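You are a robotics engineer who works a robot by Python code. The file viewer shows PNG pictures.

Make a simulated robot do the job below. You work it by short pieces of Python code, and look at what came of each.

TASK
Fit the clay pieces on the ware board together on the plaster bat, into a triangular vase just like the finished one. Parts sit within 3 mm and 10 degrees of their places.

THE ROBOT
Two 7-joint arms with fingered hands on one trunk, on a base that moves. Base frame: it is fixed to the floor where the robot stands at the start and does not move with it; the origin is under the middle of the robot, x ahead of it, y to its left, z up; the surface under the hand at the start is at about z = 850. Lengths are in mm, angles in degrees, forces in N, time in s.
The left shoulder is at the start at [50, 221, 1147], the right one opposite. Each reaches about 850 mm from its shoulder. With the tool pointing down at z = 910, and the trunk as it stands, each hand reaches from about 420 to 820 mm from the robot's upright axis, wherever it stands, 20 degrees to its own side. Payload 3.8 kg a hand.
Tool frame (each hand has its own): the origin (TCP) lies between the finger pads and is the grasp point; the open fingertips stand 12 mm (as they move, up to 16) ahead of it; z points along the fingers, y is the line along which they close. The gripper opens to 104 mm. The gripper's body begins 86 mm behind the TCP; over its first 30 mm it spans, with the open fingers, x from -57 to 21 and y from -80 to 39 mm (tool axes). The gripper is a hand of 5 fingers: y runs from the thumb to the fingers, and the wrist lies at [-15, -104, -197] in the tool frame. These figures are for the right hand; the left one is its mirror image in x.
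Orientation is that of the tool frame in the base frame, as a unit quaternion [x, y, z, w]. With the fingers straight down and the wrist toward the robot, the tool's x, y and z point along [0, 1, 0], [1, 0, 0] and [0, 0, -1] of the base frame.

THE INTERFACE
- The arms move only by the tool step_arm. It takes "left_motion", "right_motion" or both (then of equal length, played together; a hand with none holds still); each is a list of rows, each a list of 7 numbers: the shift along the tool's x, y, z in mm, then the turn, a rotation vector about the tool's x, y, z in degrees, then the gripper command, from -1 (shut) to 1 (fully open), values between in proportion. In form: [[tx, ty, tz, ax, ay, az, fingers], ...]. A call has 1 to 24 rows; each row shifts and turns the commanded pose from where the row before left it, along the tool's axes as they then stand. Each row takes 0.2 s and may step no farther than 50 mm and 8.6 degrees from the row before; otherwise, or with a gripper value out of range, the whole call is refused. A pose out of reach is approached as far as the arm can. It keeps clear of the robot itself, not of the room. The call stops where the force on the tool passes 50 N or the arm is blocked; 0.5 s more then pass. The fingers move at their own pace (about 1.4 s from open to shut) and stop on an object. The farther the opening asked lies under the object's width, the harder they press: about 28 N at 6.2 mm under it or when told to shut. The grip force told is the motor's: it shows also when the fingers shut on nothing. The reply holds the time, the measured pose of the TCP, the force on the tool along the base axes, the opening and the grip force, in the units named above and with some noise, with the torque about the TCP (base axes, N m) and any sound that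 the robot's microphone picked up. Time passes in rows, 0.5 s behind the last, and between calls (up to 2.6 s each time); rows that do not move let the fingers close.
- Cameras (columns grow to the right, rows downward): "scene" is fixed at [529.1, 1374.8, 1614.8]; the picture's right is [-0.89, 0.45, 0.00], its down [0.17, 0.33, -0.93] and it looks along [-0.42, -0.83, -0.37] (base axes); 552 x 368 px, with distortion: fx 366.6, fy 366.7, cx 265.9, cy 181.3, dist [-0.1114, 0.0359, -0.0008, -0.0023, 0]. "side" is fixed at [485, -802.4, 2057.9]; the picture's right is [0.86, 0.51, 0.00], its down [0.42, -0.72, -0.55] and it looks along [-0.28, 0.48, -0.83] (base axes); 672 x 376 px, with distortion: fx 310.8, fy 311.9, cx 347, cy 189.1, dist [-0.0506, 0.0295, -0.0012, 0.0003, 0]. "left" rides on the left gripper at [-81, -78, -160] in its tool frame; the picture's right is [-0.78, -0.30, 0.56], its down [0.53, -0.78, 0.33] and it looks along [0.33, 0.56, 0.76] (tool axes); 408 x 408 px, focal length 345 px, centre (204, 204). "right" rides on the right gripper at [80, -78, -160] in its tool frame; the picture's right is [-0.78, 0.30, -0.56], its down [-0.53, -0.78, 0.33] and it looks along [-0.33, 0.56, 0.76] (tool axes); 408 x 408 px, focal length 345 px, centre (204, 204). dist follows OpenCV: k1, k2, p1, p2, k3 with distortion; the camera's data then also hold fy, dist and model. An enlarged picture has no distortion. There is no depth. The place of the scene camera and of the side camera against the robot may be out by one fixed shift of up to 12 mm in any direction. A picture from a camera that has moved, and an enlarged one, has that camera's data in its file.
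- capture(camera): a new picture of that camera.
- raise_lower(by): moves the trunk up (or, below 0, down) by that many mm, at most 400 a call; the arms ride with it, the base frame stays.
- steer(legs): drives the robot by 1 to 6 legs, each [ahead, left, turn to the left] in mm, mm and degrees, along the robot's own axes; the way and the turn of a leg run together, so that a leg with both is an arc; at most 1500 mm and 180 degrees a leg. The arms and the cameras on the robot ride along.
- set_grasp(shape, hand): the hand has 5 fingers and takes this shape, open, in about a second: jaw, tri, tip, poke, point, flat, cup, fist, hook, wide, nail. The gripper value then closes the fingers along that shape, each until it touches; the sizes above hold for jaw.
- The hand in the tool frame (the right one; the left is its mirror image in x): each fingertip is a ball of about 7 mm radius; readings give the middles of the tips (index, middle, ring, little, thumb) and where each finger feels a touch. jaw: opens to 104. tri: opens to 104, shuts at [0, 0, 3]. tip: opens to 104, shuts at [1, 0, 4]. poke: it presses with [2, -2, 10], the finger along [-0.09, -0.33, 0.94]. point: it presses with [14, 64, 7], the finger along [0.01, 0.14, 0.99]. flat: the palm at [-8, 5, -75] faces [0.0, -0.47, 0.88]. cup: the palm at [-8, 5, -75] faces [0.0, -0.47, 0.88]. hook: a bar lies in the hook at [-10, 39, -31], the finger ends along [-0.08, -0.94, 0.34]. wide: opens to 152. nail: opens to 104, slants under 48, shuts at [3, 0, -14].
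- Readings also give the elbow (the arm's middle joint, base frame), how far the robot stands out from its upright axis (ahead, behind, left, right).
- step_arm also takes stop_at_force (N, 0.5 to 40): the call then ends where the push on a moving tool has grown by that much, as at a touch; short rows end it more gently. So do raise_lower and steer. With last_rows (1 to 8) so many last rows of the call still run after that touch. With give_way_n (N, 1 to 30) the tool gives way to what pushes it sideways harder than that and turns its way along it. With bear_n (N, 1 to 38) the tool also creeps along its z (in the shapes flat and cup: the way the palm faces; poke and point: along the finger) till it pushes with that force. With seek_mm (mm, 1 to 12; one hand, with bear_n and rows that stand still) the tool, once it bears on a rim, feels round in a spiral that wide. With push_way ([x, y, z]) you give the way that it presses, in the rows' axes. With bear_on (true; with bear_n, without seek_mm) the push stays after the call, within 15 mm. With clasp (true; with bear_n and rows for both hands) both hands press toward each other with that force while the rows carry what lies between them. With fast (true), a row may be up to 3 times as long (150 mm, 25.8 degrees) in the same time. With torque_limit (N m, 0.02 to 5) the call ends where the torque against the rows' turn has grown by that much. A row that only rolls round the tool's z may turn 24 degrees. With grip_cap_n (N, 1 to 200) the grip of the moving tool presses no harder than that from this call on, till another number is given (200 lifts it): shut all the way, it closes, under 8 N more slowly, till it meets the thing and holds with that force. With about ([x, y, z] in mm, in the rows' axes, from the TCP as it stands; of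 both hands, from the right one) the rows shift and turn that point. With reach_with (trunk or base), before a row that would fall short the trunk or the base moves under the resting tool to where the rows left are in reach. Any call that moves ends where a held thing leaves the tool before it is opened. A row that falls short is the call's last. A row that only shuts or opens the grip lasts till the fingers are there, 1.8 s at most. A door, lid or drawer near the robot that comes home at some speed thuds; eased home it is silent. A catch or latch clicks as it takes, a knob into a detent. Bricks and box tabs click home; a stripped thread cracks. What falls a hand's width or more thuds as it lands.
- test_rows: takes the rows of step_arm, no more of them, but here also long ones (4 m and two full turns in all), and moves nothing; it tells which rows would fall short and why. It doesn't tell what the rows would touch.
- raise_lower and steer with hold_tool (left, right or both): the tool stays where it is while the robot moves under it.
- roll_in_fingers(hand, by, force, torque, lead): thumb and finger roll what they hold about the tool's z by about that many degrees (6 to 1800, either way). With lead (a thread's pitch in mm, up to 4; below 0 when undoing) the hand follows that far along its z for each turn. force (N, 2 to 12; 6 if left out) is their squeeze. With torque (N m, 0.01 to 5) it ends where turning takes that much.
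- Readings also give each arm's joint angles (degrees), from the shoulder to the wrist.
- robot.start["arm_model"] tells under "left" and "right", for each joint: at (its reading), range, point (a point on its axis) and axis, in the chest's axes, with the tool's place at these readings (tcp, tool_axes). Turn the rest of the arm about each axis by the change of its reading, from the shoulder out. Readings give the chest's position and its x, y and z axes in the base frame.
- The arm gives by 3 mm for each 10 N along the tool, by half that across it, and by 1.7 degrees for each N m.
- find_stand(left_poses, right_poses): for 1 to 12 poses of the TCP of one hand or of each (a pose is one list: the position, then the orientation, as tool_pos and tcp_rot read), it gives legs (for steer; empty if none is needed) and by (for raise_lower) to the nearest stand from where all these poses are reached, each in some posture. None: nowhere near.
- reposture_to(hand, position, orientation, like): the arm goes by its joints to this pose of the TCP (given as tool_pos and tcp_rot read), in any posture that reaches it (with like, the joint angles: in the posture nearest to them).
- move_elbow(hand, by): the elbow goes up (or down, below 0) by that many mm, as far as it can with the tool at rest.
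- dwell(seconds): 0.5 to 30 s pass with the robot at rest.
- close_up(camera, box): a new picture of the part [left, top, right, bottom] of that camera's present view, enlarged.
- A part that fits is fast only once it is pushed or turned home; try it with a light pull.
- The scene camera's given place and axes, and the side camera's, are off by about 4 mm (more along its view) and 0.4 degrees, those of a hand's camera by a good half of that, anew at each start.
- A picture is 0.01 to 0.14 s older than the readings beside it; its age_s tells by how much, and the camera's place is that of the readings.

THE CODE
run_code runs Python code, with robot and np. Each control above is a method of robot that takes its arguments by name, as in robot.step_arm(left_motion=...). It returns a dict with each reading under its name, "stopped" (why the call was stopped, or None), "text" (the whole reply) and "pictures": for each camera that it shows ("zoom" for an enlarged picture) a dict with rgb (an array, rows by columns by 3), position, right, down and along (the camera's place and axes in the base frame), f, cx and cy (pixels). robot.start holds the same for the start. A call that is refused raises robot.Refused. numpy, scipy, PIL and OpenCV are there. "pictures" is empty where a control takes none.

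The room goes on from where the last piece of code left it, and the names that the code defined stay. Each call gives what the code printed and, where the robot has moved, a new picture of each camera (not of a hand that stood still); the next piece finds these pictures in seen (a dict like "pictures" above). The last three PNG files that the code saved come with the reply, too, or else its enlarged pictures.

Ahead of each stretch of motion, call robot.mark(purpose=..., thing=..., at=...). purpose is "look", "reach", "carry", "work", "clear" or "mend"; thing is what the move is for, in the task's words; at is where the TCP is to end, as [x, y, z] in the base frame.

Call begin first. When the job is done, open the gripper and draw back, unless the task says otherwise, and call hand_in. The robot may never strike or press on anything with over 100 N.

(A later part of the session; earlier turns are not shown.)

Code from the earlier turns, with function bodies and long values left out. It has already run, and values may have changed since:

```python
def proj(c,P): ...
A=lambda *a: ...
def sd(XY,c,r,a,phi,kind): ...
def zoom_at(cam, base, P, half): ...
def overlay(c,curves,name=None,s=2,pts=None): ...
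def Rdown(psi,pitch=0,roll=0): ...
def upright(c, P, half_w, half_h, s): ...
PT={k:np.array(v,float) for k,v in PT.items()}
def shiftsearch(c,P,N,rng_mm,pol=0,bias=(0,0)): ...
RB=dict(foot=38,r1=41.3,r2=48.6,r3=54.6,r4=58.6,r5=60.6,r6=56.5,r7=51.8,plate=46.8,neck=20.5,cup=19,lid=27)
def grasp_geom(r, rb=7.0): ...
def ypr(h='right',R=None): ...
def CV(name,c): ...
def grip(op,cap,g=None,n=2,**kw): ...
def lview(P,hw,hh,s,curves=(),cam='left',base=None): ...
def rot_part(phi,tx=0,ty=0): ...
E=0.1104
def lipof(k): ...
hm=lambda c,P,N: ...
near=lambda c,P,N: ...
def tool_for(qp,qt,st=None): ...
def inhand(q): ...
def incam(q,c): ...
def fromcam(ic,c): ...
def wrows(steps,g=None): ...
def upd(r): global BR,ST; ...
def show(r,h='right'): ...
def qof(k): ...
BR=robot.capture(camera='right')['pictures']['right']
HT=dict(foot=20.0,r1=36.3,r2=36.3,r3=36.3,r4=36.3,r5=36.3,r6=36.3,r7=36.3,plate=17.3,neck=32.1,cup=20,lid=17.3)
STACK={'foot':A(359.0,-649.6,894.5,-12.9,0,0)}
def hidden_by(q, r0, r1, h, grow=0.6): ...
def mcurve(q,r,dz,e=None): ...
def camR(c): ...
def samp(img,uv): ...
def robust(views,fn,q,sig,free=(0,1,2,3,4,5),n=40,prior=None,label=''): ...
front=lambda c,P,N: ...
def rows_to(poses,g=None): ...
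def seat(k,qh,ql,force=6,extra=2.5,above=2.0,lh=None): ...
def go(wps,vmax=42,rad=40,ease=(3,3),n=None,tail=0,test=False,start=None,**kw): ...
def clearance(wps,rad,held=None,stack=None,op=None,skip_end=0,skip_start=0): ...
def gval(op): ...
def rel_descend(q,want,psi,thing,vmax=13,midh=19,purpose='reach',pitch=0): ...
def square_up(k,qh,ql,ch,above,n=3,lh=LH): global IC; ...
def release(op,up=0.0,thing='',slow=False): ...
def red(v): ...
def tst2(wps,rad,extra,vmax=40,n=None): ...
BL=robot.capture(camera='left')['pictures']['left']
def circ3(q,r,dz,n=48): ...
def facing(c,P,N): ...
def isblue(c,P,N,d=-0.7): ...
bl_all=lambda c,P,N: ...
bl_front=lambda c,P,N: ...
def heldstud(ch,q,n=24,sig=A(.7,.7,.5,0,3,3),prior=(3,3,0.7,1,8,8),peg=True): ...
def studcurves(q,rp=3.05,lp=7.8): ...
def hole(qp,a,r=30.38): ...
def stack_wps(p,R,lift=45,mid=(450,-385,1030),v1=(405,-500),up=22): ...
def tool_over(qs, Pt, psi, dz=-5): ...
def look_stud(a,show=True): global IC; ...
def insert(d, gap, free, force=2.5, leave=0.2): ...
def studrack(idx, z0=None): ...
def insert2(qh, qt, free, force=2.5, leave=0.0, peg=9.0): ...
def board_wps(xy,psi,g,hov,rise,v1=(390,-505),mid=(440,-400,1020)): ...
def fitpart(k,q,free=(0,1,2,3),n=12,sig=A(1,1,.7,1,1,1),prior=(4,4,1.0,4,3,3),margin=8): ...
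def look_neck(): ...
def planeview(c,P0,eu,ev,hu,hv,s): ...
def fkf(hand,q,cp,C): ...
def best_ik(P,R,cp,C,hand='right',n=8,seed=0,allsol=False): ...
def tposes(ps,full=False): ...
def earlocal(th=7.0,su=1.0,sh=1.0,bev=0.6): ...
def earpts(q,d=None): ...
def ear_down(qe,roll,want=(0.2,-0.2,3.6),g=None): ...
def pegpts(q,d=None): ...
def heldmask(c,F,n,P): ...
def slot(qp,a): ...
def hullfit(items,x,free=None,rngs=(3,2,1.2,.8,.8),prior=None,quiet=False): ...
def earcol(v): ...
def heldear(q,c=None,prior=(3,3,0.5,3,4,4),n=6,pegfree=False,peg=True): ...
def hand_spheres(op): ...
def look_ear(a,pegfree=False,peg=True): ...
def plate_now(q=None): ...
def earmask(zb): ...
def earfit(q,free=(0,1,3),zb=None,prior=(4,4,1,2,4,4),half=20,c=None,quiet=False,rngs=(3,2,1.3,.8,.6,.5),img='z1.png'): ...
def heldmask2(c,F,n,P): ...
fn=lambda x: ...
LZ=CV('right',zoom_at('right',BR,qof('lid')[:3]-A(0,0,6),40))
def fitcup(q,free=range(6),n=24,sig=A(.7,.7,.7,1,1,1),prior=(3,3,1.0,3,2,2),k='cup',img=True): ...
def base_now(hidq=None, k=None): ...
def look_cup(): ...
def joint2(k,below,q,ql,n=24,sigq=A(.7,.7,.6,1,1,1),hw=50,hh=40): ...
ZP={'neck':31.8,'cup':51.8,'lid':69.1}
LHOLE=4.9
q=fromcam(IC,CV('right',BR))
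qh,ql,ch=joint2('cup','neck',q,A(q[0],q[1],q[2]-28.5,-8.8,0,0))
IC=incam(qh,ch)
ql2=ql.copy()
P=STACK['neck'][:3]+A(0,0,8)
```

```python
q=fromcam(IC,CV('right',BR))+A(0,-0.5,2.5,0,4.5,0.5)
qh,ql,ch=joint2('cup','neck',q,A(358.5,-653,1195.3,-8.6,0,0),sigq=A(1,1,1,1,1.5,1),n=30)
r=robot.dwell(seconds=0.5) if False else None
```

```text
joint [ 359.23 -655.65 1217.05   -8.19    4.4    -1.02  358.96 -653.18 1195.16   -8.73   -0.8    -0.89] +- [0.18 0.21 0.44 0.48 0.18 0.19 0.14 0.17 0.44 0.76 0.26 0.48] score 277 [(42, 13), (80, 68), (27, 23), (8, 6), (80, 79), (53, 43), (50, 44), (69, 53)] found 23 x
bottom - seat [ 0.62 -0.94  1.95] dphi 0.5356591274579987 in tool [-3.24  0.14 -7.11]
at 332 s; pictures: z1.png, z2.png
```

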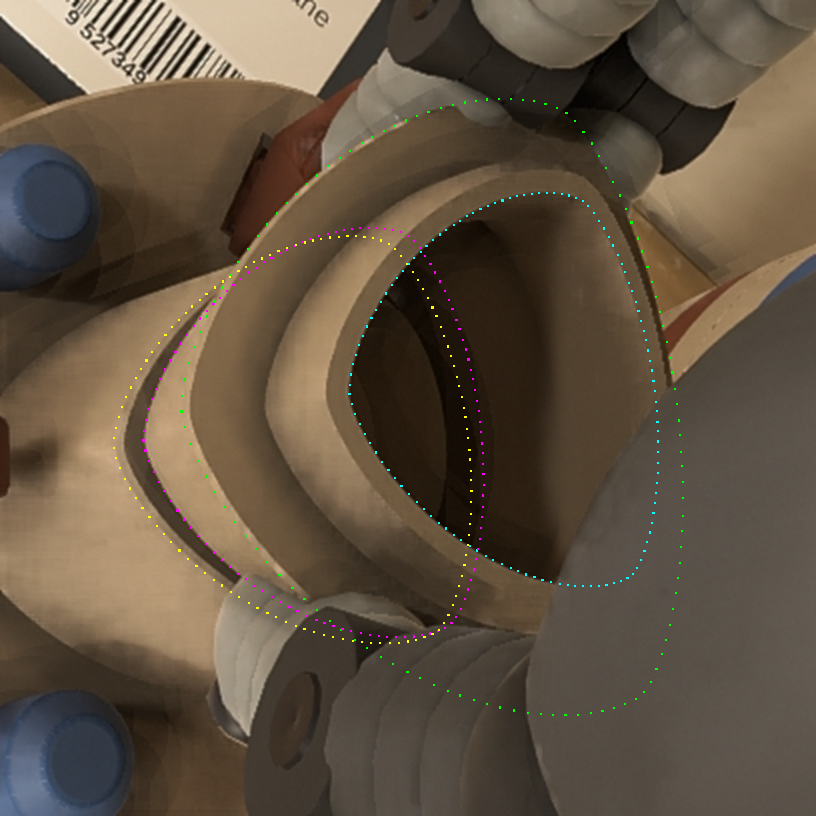

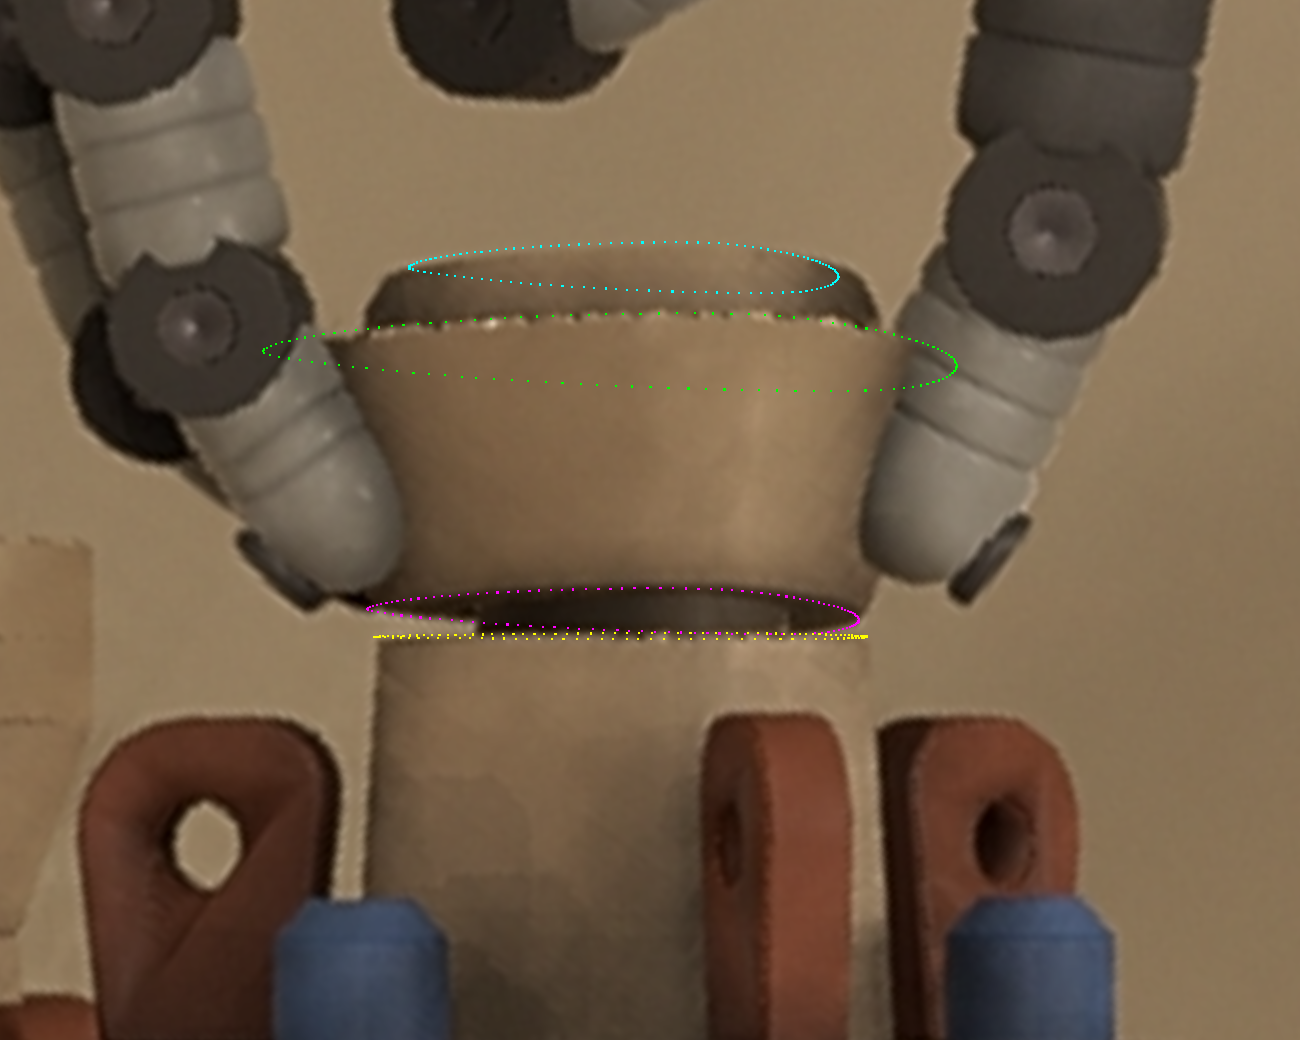

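```python
robot.mark(purpose='mend',thing='flared cup',at=[359,-651,1208])
t=A(ql[0]+0.2,ql[1]-0.3,ql[2]+HT['cup']+0.1,qh[3],0.3,0); IC=incam(qh,ch)
r=upd(robot.step_arm(right_motion=rows_to([tool_for(qh,qh+(t-qh)*f) for f in(0.2,0.45,0.7,0.9,1,1)]),stop_at_force=2.5)); show(r)
lview(P,50,40,13).save('z2.png')
```

```text
t 333.1 stop None tcp [ 358.5 -651.8 1207.8] read [358.0, -650.7, 1208.5] ypr [-9.14  0.05 -4.51] F [-0.1, 0.4, 0.4] w 29.8 gf 10.5
  tips [[9.1, 20.1, 3.3], [-9.2, 22.3, 4.7], [-25.1, -4.4, -65.9], [-36.2, -6.2, -71.1], [-0.4, -21.7, 2.3]] q [73.9, 107.1, -58.2, 87.0, 96.4, -67.9, -10.5]
  > right_touch: [[7.5, 19.0, 3.5], [-8.5, 20.6, 2.4], -, -, [0.2, -19.9, 2.1]]
at 333 s; pictures: scene, right, side, z2.png
```

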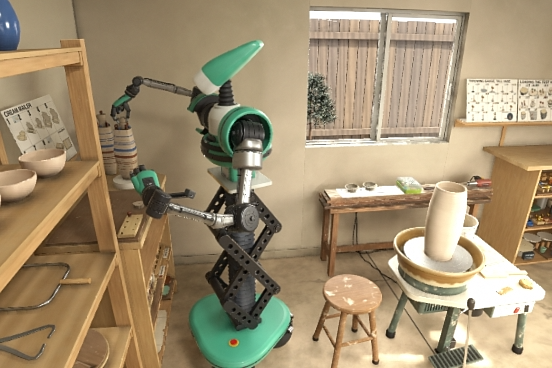

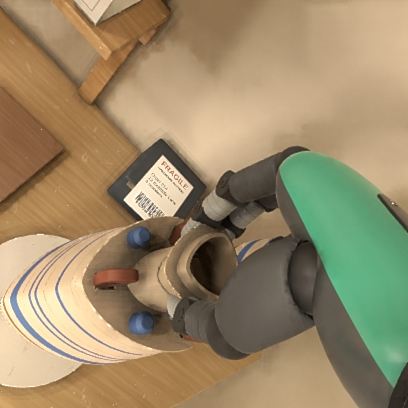

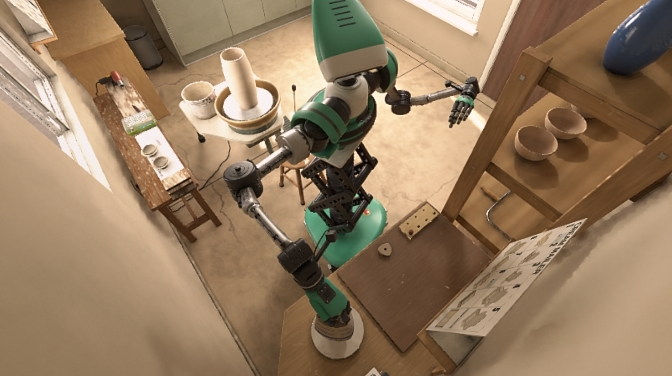

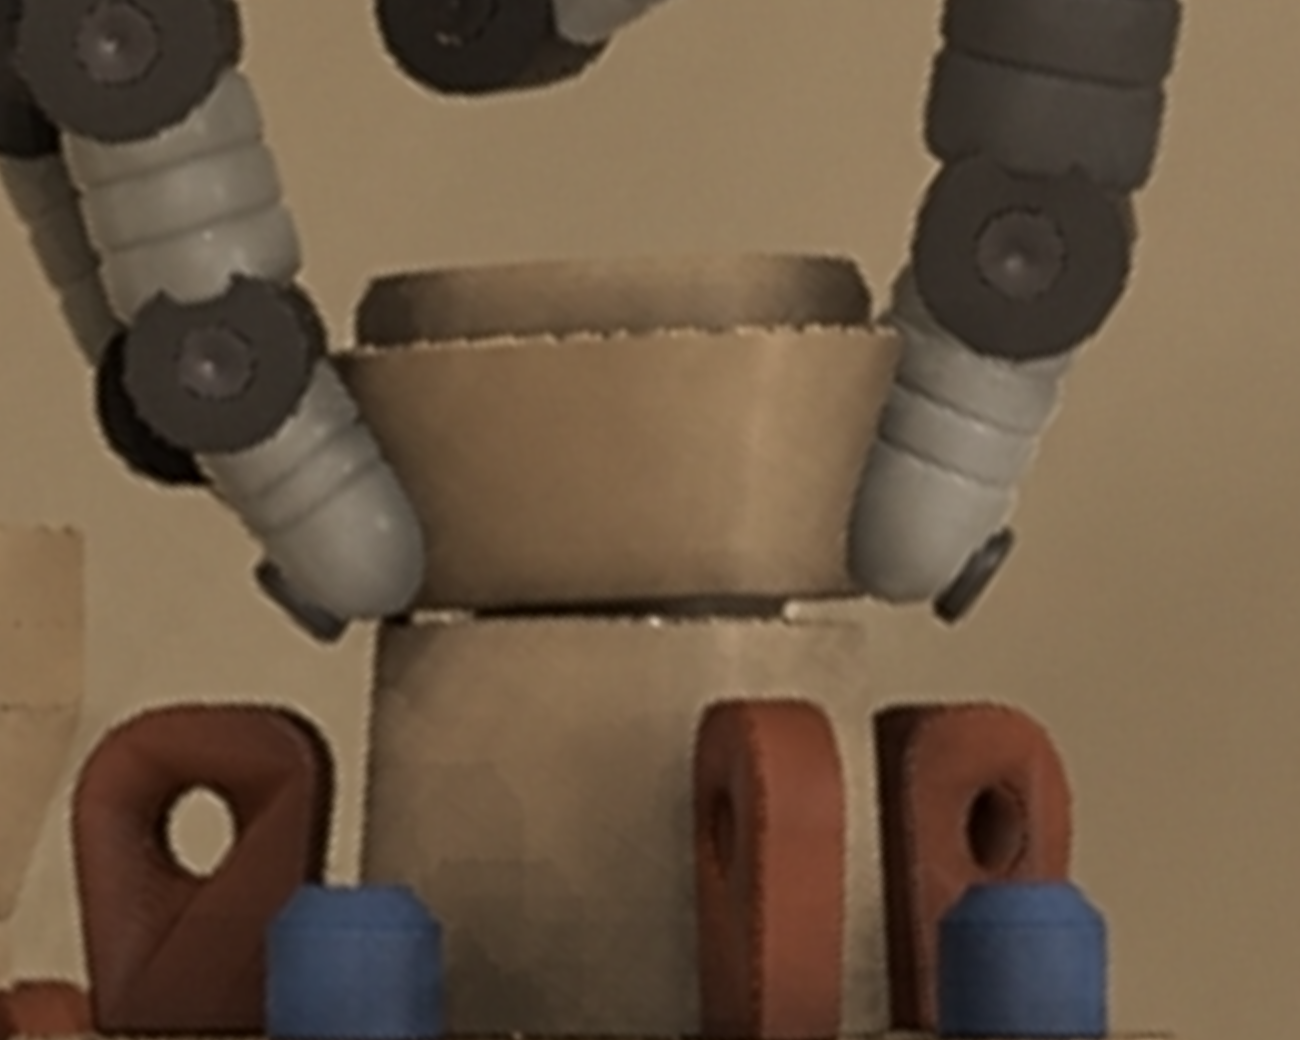

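```python
r=release(72,0,'flared cup')
lview(P,50,40,13).save('z2.png')
qc,ch=fitcup(A(358.5,-652.8,1215.5,-9,0,0),free=(0,1,2,3))
```

```text
t 334.7 stop None tcp [ 358.6 -651.9 1207.6] read [358.1, -650.8, 1208.3] ypr [-9.13  0.07 -4.51] F [0.05, 0.29, -0.1] w 71.1 gf 0.0
  tips [[9.2, 43.1, 4.1], [-8.6, 42.9, 4.0], [-24.8, -7.5, -55.1], [-35.9, -8.2, -61.7], [-0.1, -43.9, 3.2]] q [73.8, 107.0, -58.2, 86.9, 96.3, -68.0, -10.5]
cup [ 357.96 -653.82 1215.63   -7.79    0.      0.  ] +- [0.14 0.21 0.38 0.41] score 121 [(67, 43), (84, 71), (28, 22)] found 36 x
in tool [-2.64 -0.36 -7.81] dphi 1.340500134804616
at 335 s; pictures: scene, right, side, z2.png, z1.png
```

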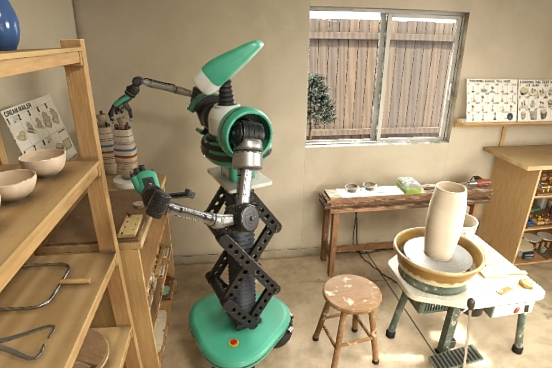

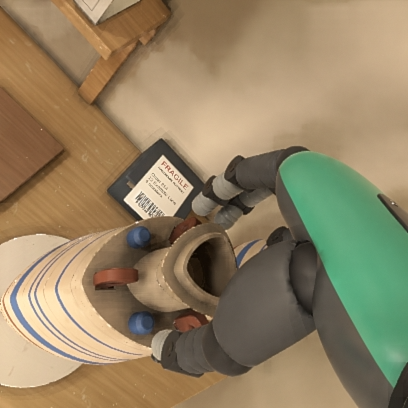

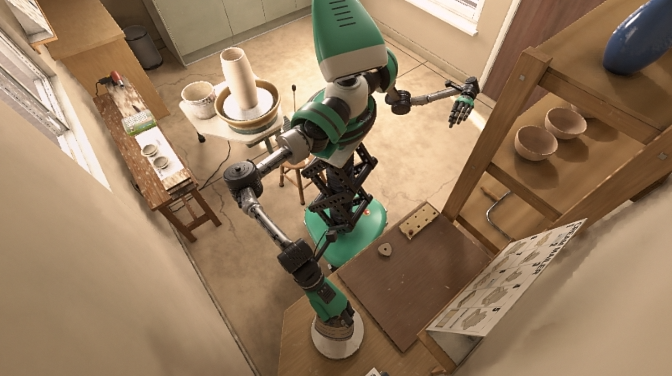

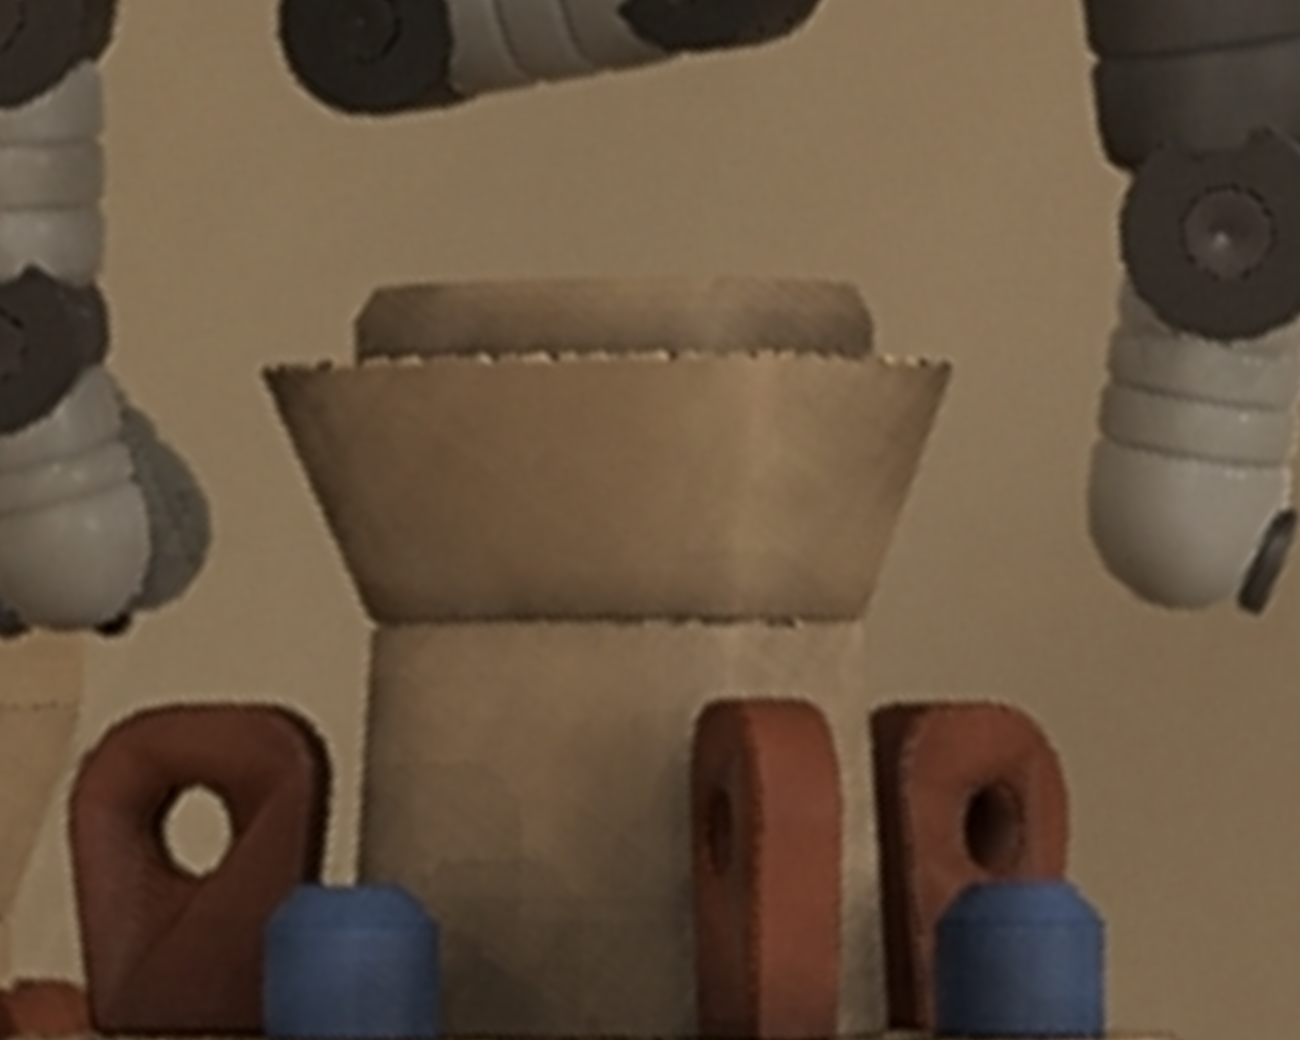

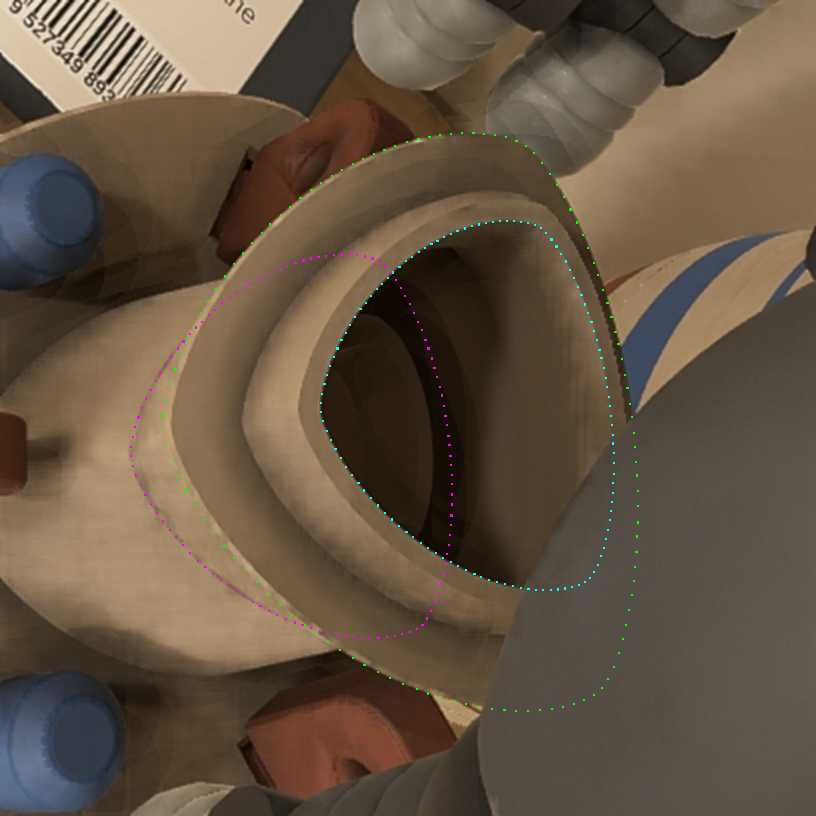

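```python
STACK['cup']=A(357.9,-652.6,1216.0,-8.2,0,0)
fn=lambda x:[mcurve(x[:6],x[6],0),circ3(x[:6],x[7],0),mcurve(x[:6],x[6],-HT['lid'])]
x=robust([(LZ,[(0,0,hm),(1,0,hm),(2,0,front)],0.12)],fn,np.r_[qof('lid')+A(2,-1.4,0,0,0,0),26.96,4.9],A(1,1,0,2,0,0,.3,.3),free=(0,1,3,6,7),n=24,label='lid')
overlay(LZ,[c[0] for c in fn(x)],'z3.png',s=1.5)
q=qof('lid'); q[3]=x[3]; w,off=grasp_geom(27.0); psi=q[3]; xy=q[:2]+A(1,-0.7)+Rdown(psi)[:2,1]*1.2
TOWER=[(68,1075),(58,1117),(52,1165),(46,1191),(31,1216),(23,1223)]
wps,rad=board_wps(xy,psi,gval(70),900,1246,v1=(378,-505),mid=(400,-410,1030))
t=tst2(wps,rad,[(A(*xy,874),Rdown(psi)),(A(425,-176,890),Rdown(-20))],40)[:2]; cl=clearance(wps,rad,stack=TOWER,op=72); print(t,cl)
if t[1].startswith('every') and cl['stack']>8:
    robot.mark(purpose='reach',thing='lid',at=[*xy,874])
    r=go(wps,vmax=40,rad=rad,tail=2)
    ch=CV('right',zoom_at('right',BR,q[:3]-A(0,0,6),40))
    x=robust([(ch,[(0,0,hm),(1,0,hm),(2,0,front)],0.12)],fn,np.r_[q+A(1,-.7,0,0,0,0),x[6:]],A(1.5,1.5,0,1,0,0,.1,.2),free=(0,1,3,6,7),n=24,label='lid')
    overlay(ch,[c[0] for c in fn(x)],'z1.png',s=2)
```

```text
lid [ 368.24 -294.54  877.54  -29.83    0.      0.     27.      4.64] +- [0.04 0.03 0.25 0.03 0.05] score 150 [(120, 117), (48, 48), (38, 8)] found 35 x
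(18, 'every row is in reach') {'shelf': 152, 'post': 212, 'rail': 214, 'model': 114, 'stack': 23}
t 338.8 stop None tcp [ 368.7 -294.   898.3] read [369.1, -295.6, 898.8] ypr [-29.95  -0.18  -0.31] F [0.19, 0.04, 0.14] w 70.0 gf 0.1
  tips [[9.5, 42.1, 4.2], [-8.6, 42.9, 4.0], [-24.8, -7.5, -55.1], [-35.9, -8.2, -61.7], [0.5, -43.2, 2.8]] q [45.0, 76.6, -80.1, 129.7, 19.0, -73.3, 100.3]
lid [ 366.67 -293.61  877.54  -30.24    0.      0.     27.05    4.67] +- [0.04 0.05 0.35 0.04 0.06] score 132 [(120, 106), (48, 47), (43, 18)] found 34 x
at 339 s; pictures: scene, right, side, z3.png, z1.png
```

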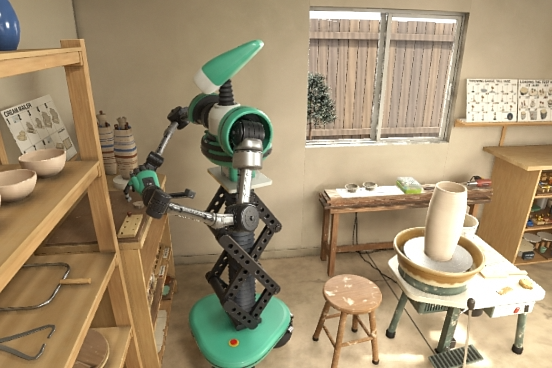

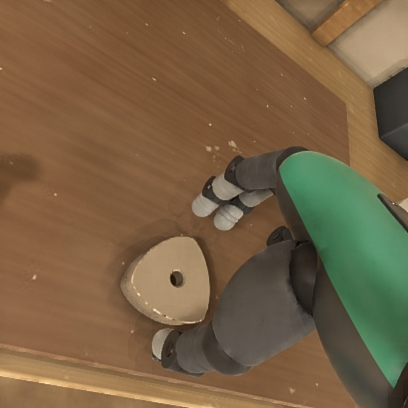

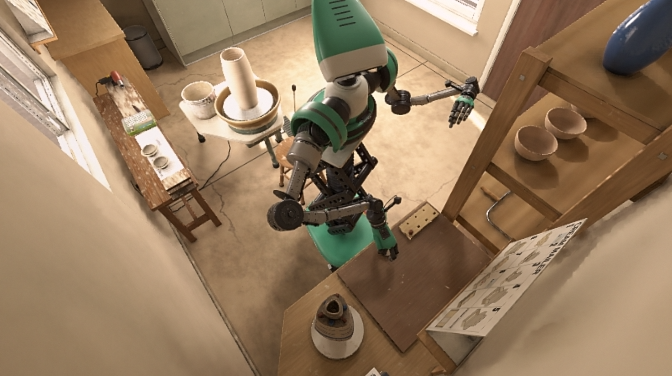

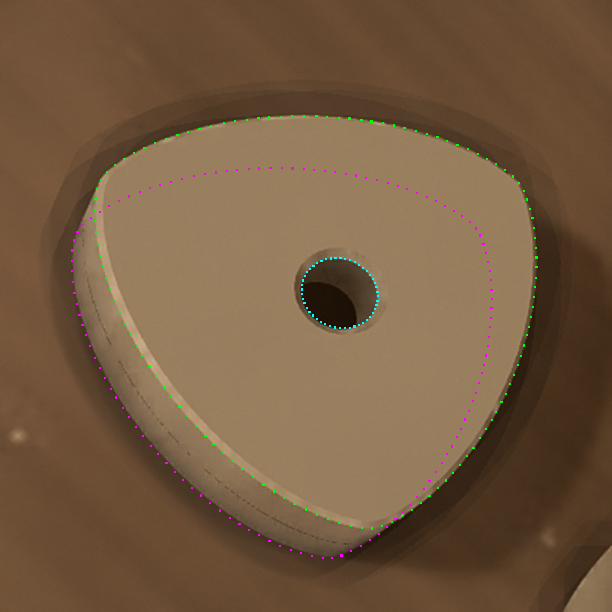

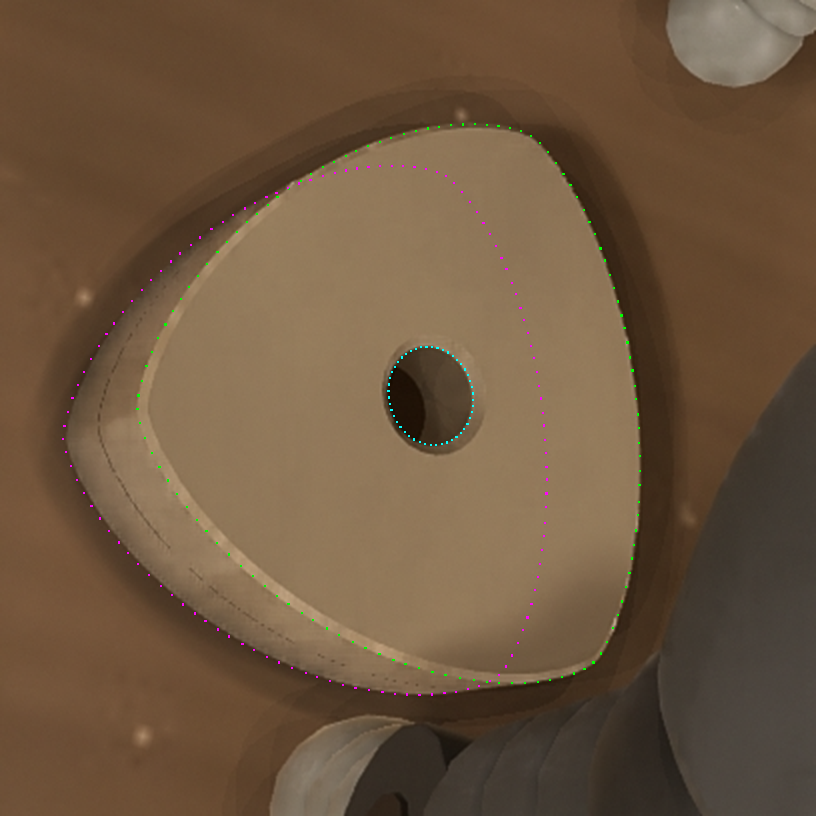

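```python
q=x[:6].copy(); q[3]=-30.05; PT['lid'][:]=[q[0],q[1],q[3],q[2],27.0]; RB['lid']=26.8; LHOLE=4.66
r=rel_descend(q,(0,-1.2,-2.8),q[3],'lid',vmax=10,midh=12)
def fitlid(q,free=range(6),n=16,sig=A(.8,.8,.6,1,1,1),prior=(3,3,1.0,3,2,2)):
    fn0=lambda q:[mcurve(q,27.0,0),circ3(q,LHOLE,0),mcurve(q,RB['lid'],-HT['lid'])]
    ch=CV('right',zoom_at('right',BR,np.vstack([c[0] for c in fn0(q)]),8))
    q=robust([(ch,[(0,0,hm),(1,0,hm),(2,0,front)],0.12)],fn0,q,sig,n=n,free=free,prior=prior,label='lid')
    overlay(ch,[c[0] for c in fn0(q)],'z1.png',s=2); print('in tool',inhand(q)[0],'dphi',q[3]-ypr()[0]); return q,ch
q,ch=fitlid(q,free=(0,1,2,3)); a=inhand(q)[0]
if abs(a[0])<1.6 and abs(a[1]+1.2)<2 and -5.5<a[2]<-1:
    IC=incam(q,ch); r=grip(24,13,n=1)
    if r['right_finger_force']>9:
        robot.mark(purpose='carry',thing='lid',at=[358,-652,1230])
        r=upd(robot.step_arm(right_motion=wrows([(0,0,2),(0,0,5),(0,0,7),(0,0,6)]))); show(r)
    qh,ch=fitlid(fromcam(IC,CV('right',BR)))
```

```text
t 340.3 stop None tcp [ 368.4 -294.5  874.2] read [367.0, -295.3, 874.8] ypr [-29.96  -0.2    0.29] F [0.3, 0.5, -0.7] w 70.0 gf 0.1
  tips [[9.5, 42.1, 4.2], [-8.6, 42.9, 4.0], [-24.8, -7.5, -55.1], [-35.9, -8.2, -61.7], [0.5, -43.2, 2.8]] q [42.7, 74.8, -81.3, 126.7, 15.6, -71.0, 102.3]
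lid [ 367.57 -293.76  877.55  -30.34    0.      0.  ] +- [0.05 0.14 0.24 0.32] score 140 [(97, 90), (48, 43), (44, 44)] found 24 x
in tool [ 0.23 -1.08 -3.39] dphi -0.38247135339359417
t 341.6 stop None tcp [ 368.5 -294.4  874.3] read [367.1, -295.3, 875.0] ypr [-29.95  -0.23   0.29] F [0.23, -0.12, 0.23] w 44.5 gf 13.5
  tips [[9.7, 30.3, 3.7], [-8.9, 29.5, 3.6], [-25.7, -7.1, -59.4], [-36.2, -7.6, -64.9], [0.4, -31.6, 3.1]] q [42.7, 74.8, -81.3, 126.7, 15.6, -71.0, 102.4]
  > right_touch: [[7.1, 26.2, 4.5], [-5.9, 24.8, 4.3], -, -, [1.2, -25.8, 3.2]]
t 342.7 stop None tcp [ 367.9 -297.3  894.2] read [367.4, -295.7, 895.4] ypr [-29.94  -0.18   0.22] F [-0.3, 0.4, -0.5] w 43.4 gf 13.1
  tips [[9.7, 30.3, 3.7], [-8.9, 29.5, 3.6], [-24.7, -5.0, -65.3], [-35.7, -6.0, -70.1], [0.4, -31.6, 3.1]] q [43.9, 76.9, -79.6, 129.6, 18.3, -72.5, 100.9]
  > right_touch: [[7.8, 24.9, 3.8], [-5.6, 24.1, 3.9], -, -, [0.8, -25.5, 2.4]]
lid [ 366.8  -296.14  897.03  -29.79   -0.65   -0.27] +- [0.06 0.15 0.28 0.4  0.27 0.33] score 125 [(72, 66), (48, 44), (37, 33)] found 24 x
in tool [ 0.49 -1.56 -2.79] dphi 0.14406108942898754
at 343 s; pictures: scene, right, side, z1.png
```

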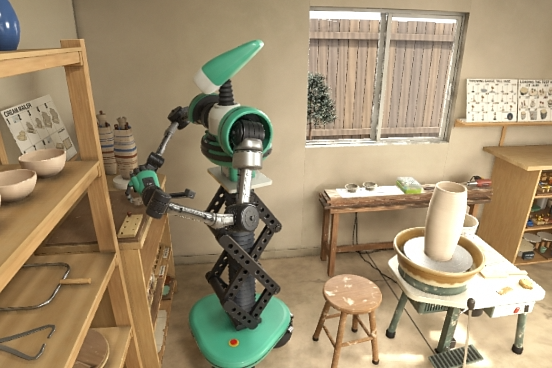

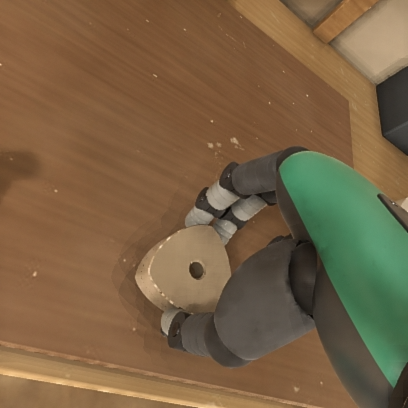

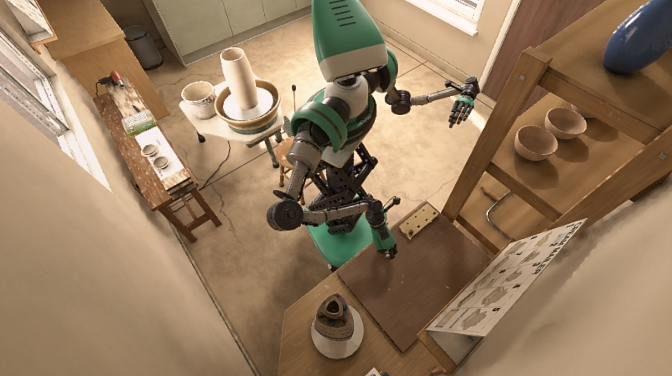

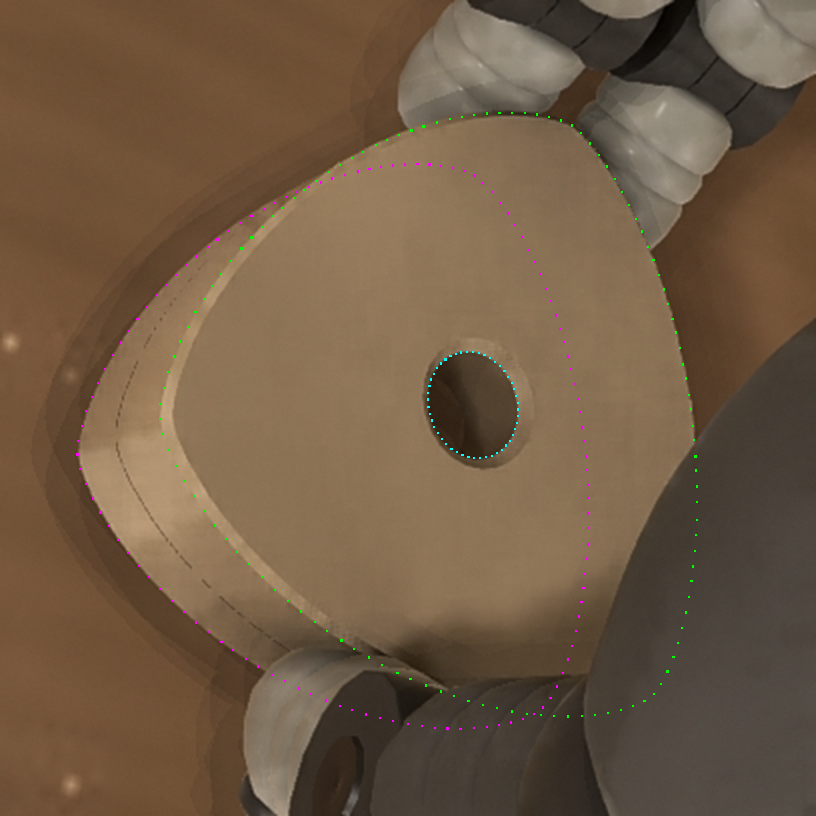

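```python
IC=incam(qh,ch); s=STACK['cup']; qq=qh.copy(); qq[4:6]*=0.5
p,R=tool_for(qq,A(s[0],s[1],s[2]+HT['lid']+15,s[3],0,0)); print(p,ypr(R=R))
wps,rad=stack_wps(p,R,lift=40,mid=(400,-400,1060),v1=(378,-500),up=16)
cl=clearance(wps,rad,(inhand(qh)[0],30,17.3),stack=TOWER,op=46); t=tst2(wps,rad,[(p-A(0,0,15),R)],37)[:2]; print(cl,t)
if t[1].startswith('every') and cl['stack']>8:
    r=go(wps,vmax=37,rad=rad,tail=2)
    q=fromcam(IC,CV('right',BR)); q,c1=fitlid(q)
    qh,ql,ch=joint2('lid','cup',q,STACK['cup'].copy())
```

```text
[ 359.37 -653.29 1245.51] [-8.34  0.1   0.43]
{'shelf': 164, 'post': 215, 'rail': 216, 'model': 122, 'stack': 24} (19, 'every row is in reach')
t 347.0 stop None tcp [ 358.3 -651.  1245.3] read [358.2, -651.5, 1245.5] ypr [-8.42  0.24  0.39] F [-0.36, -0.15, -0.59] w 43.7 gf 12.8
  tips [[9.7, 30.3, 3.7], [-9.1, 27.7, 4.7], [-25.4, -3.8, -66.8], [-36.5, -5.2, -70.5], [1.0, -31.2, 3.0]] q [73.1, 102.6, -49.6, 79.1, 98.5, -76.9, -12.7]
  > right_touch: [[7.8, 26.1, 4.3], [-6.3, 24.6, 3.2], -, -, [1.9, -26.1, 2.2]]
lid [ 357.14 -649.81 1247.95  -10.05   -0.38    0.1 ] +- [0.11 0.13 0.28 0.41 0.39 0.32] score 115 [(75, 56), (48, 48), (32, 28)] found 24 x
in tool [ 0.98 -1.31 -2.61] dphi -1.6366043980289202
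joint [ 357.09 -649.66 1248.15  -10.33   -1.07    0.53  357.9  -652.49 1215.07   -8.41   -2.94    0.88] +- [0.11 0.14 0.27 0.46 0.17 0.18 0.1  0.14 0.29 0.67 0.23 0.32] score 300 [(74, 55), (48, 48), (33, 27), (31, 5), (79, 78), (70, 57), (48, 47), (64, 58)] found 36 x
bottom - seat [-0.96  2.51 15.79] dphi -1.9214098712883807 in tool [ 1.13 -1.38 -2.82]
at 347 s; pictures: scene, right, side, z1.png, z2.png
```

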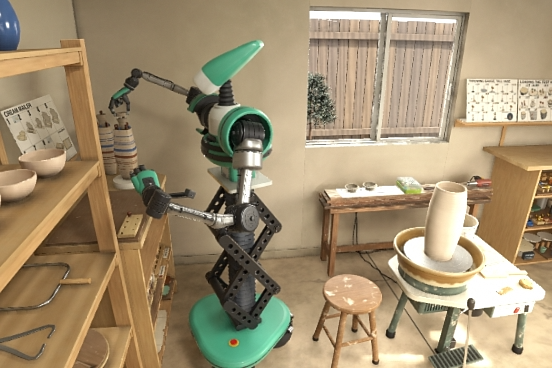

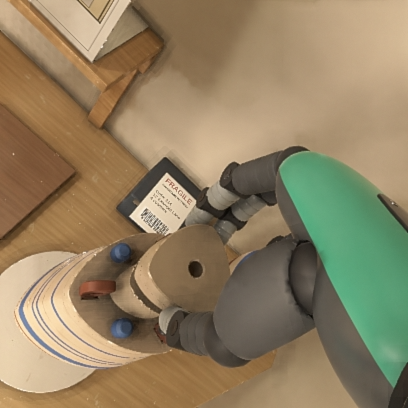

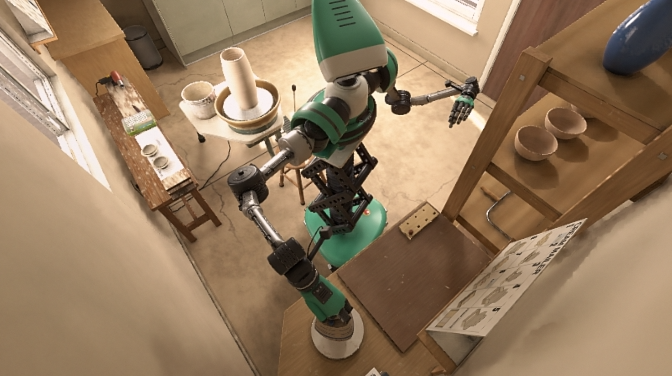

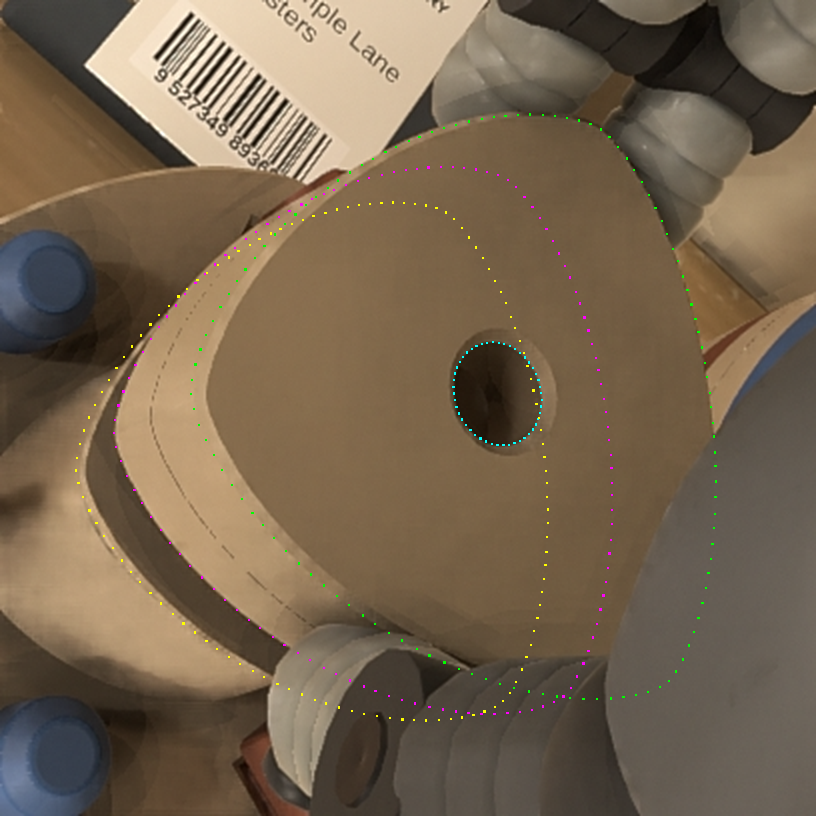

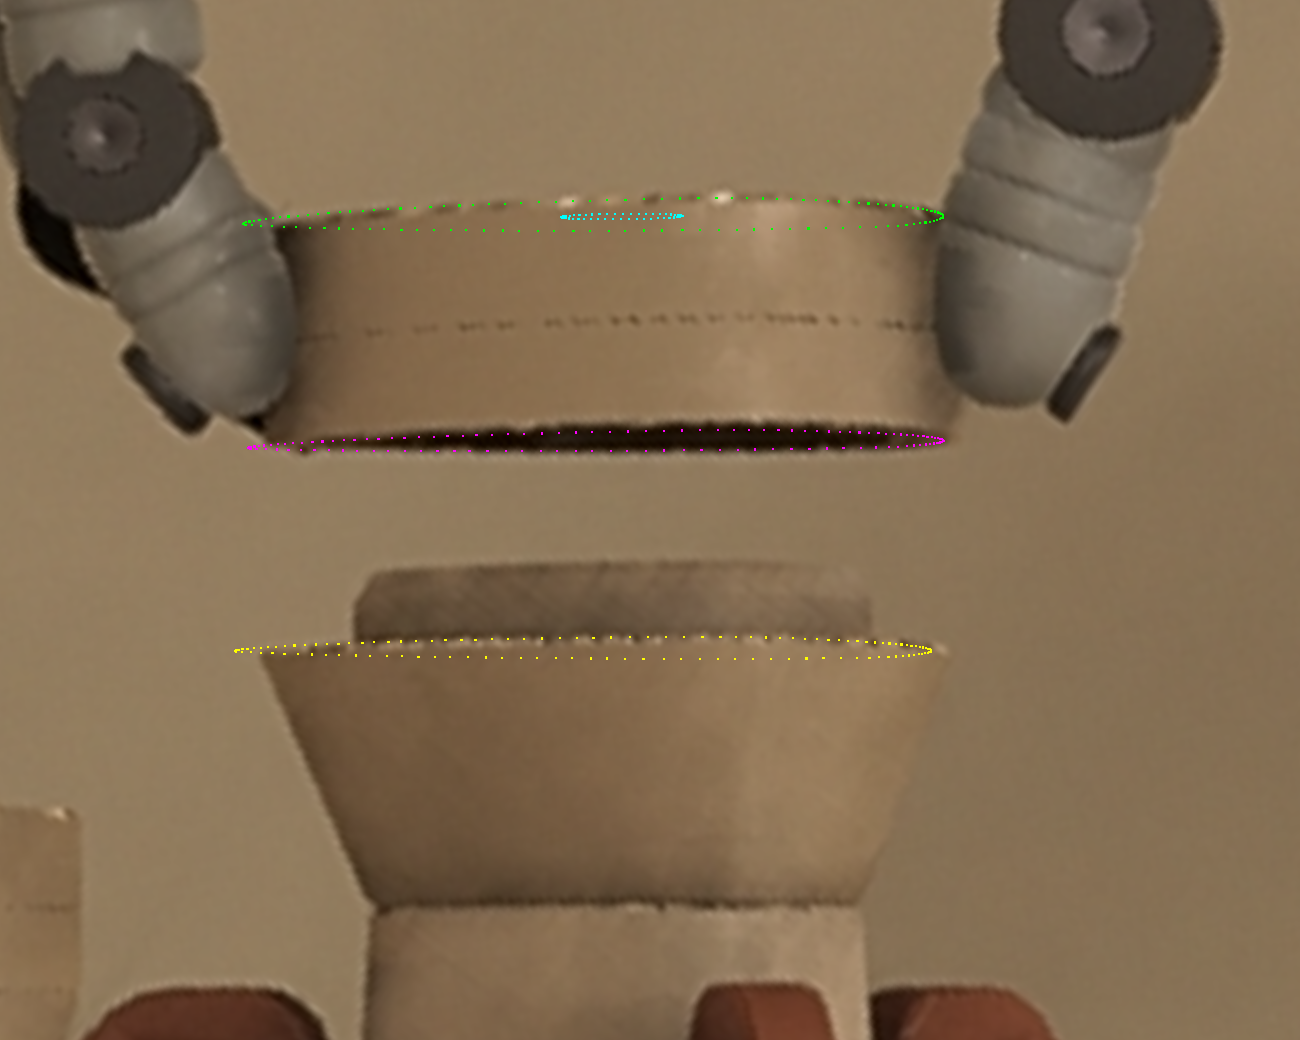

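```python
qh[4]=-0.4; qh[5]=0.4; ql2=ql.copy(); ql2[:2]=qh[:2]+A(0.6,-3.0)*0.8+A(-0.1,-0.1); ql2[3]=-8.6
r=square_up('lid',qh,ql2,ch,1.5,n=3,lh=6.5)
q=fromcam(IC,CV('right',BR)); q,c1=fitlid(q,prior=(2,2,.5,2,1,1))
qh,ql,ch=joint2('lid','cup',q,A(q[0],q[1],q[2]-17.3-8.3,-8.2,0,0))
```

```text
t 348.0 stop None tcp [ 360.3 -652.5 1238.2] read [361.8, -652.8, 1239.5] ypr [-6.66  0.14  0.92] F [0.5, 0.4, 0.1] w 43.7 gf 13.3
  tips [[9.7, 30.3, 3.7], [-9.1, 27.7, 4.7], [-25.4, -3.8, -66.8], [-36.5, -5.2, -70.5], [1.0, -31.2, 3.0]] q [73.1, 102.3, -50.7, 77.9, 100.3, -76.3, -15.5]
  > right_touch: [[8.6, 25.8, 3.9], [-5.8, 24.6, 4.9], -, -, [2.2, -25.5, 2.8]]
lid [ 359.04 -651.47 1241.02   -7.83    0.22   -0.05] +- [0.1  0.11 0.25 0.4  0.37 0.29] score 121 [(77, 64), (48, 48), (32, 28)] found 24 x
in tool [ 0.94 -1.34 -2.76] dphi -1.1721833764194258
joint [ 358.94 -651.34 1241.23   -8.41   -0.47    0.36  358.42 -652.39 1214.22   -8.08   -1.01   -1.84] +- [0.11 0.13 0.27 0.46 0.16 0.17 0.11 0.14 0.29 0.65 0.2  0.32] score 306 [(73, 56), (48, 48), (31, 27), (34, 6), (74, 74), (65, 52), (50, 50), (69, 55)] found 36 x
bottom - seat [0.42 0.91 9.72] dphi -0.33234893266723375 in tool [ 1.06 -1.45 -2.97]
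at 348 s; pictures: scene, right, side, z1.png, z2.png
```

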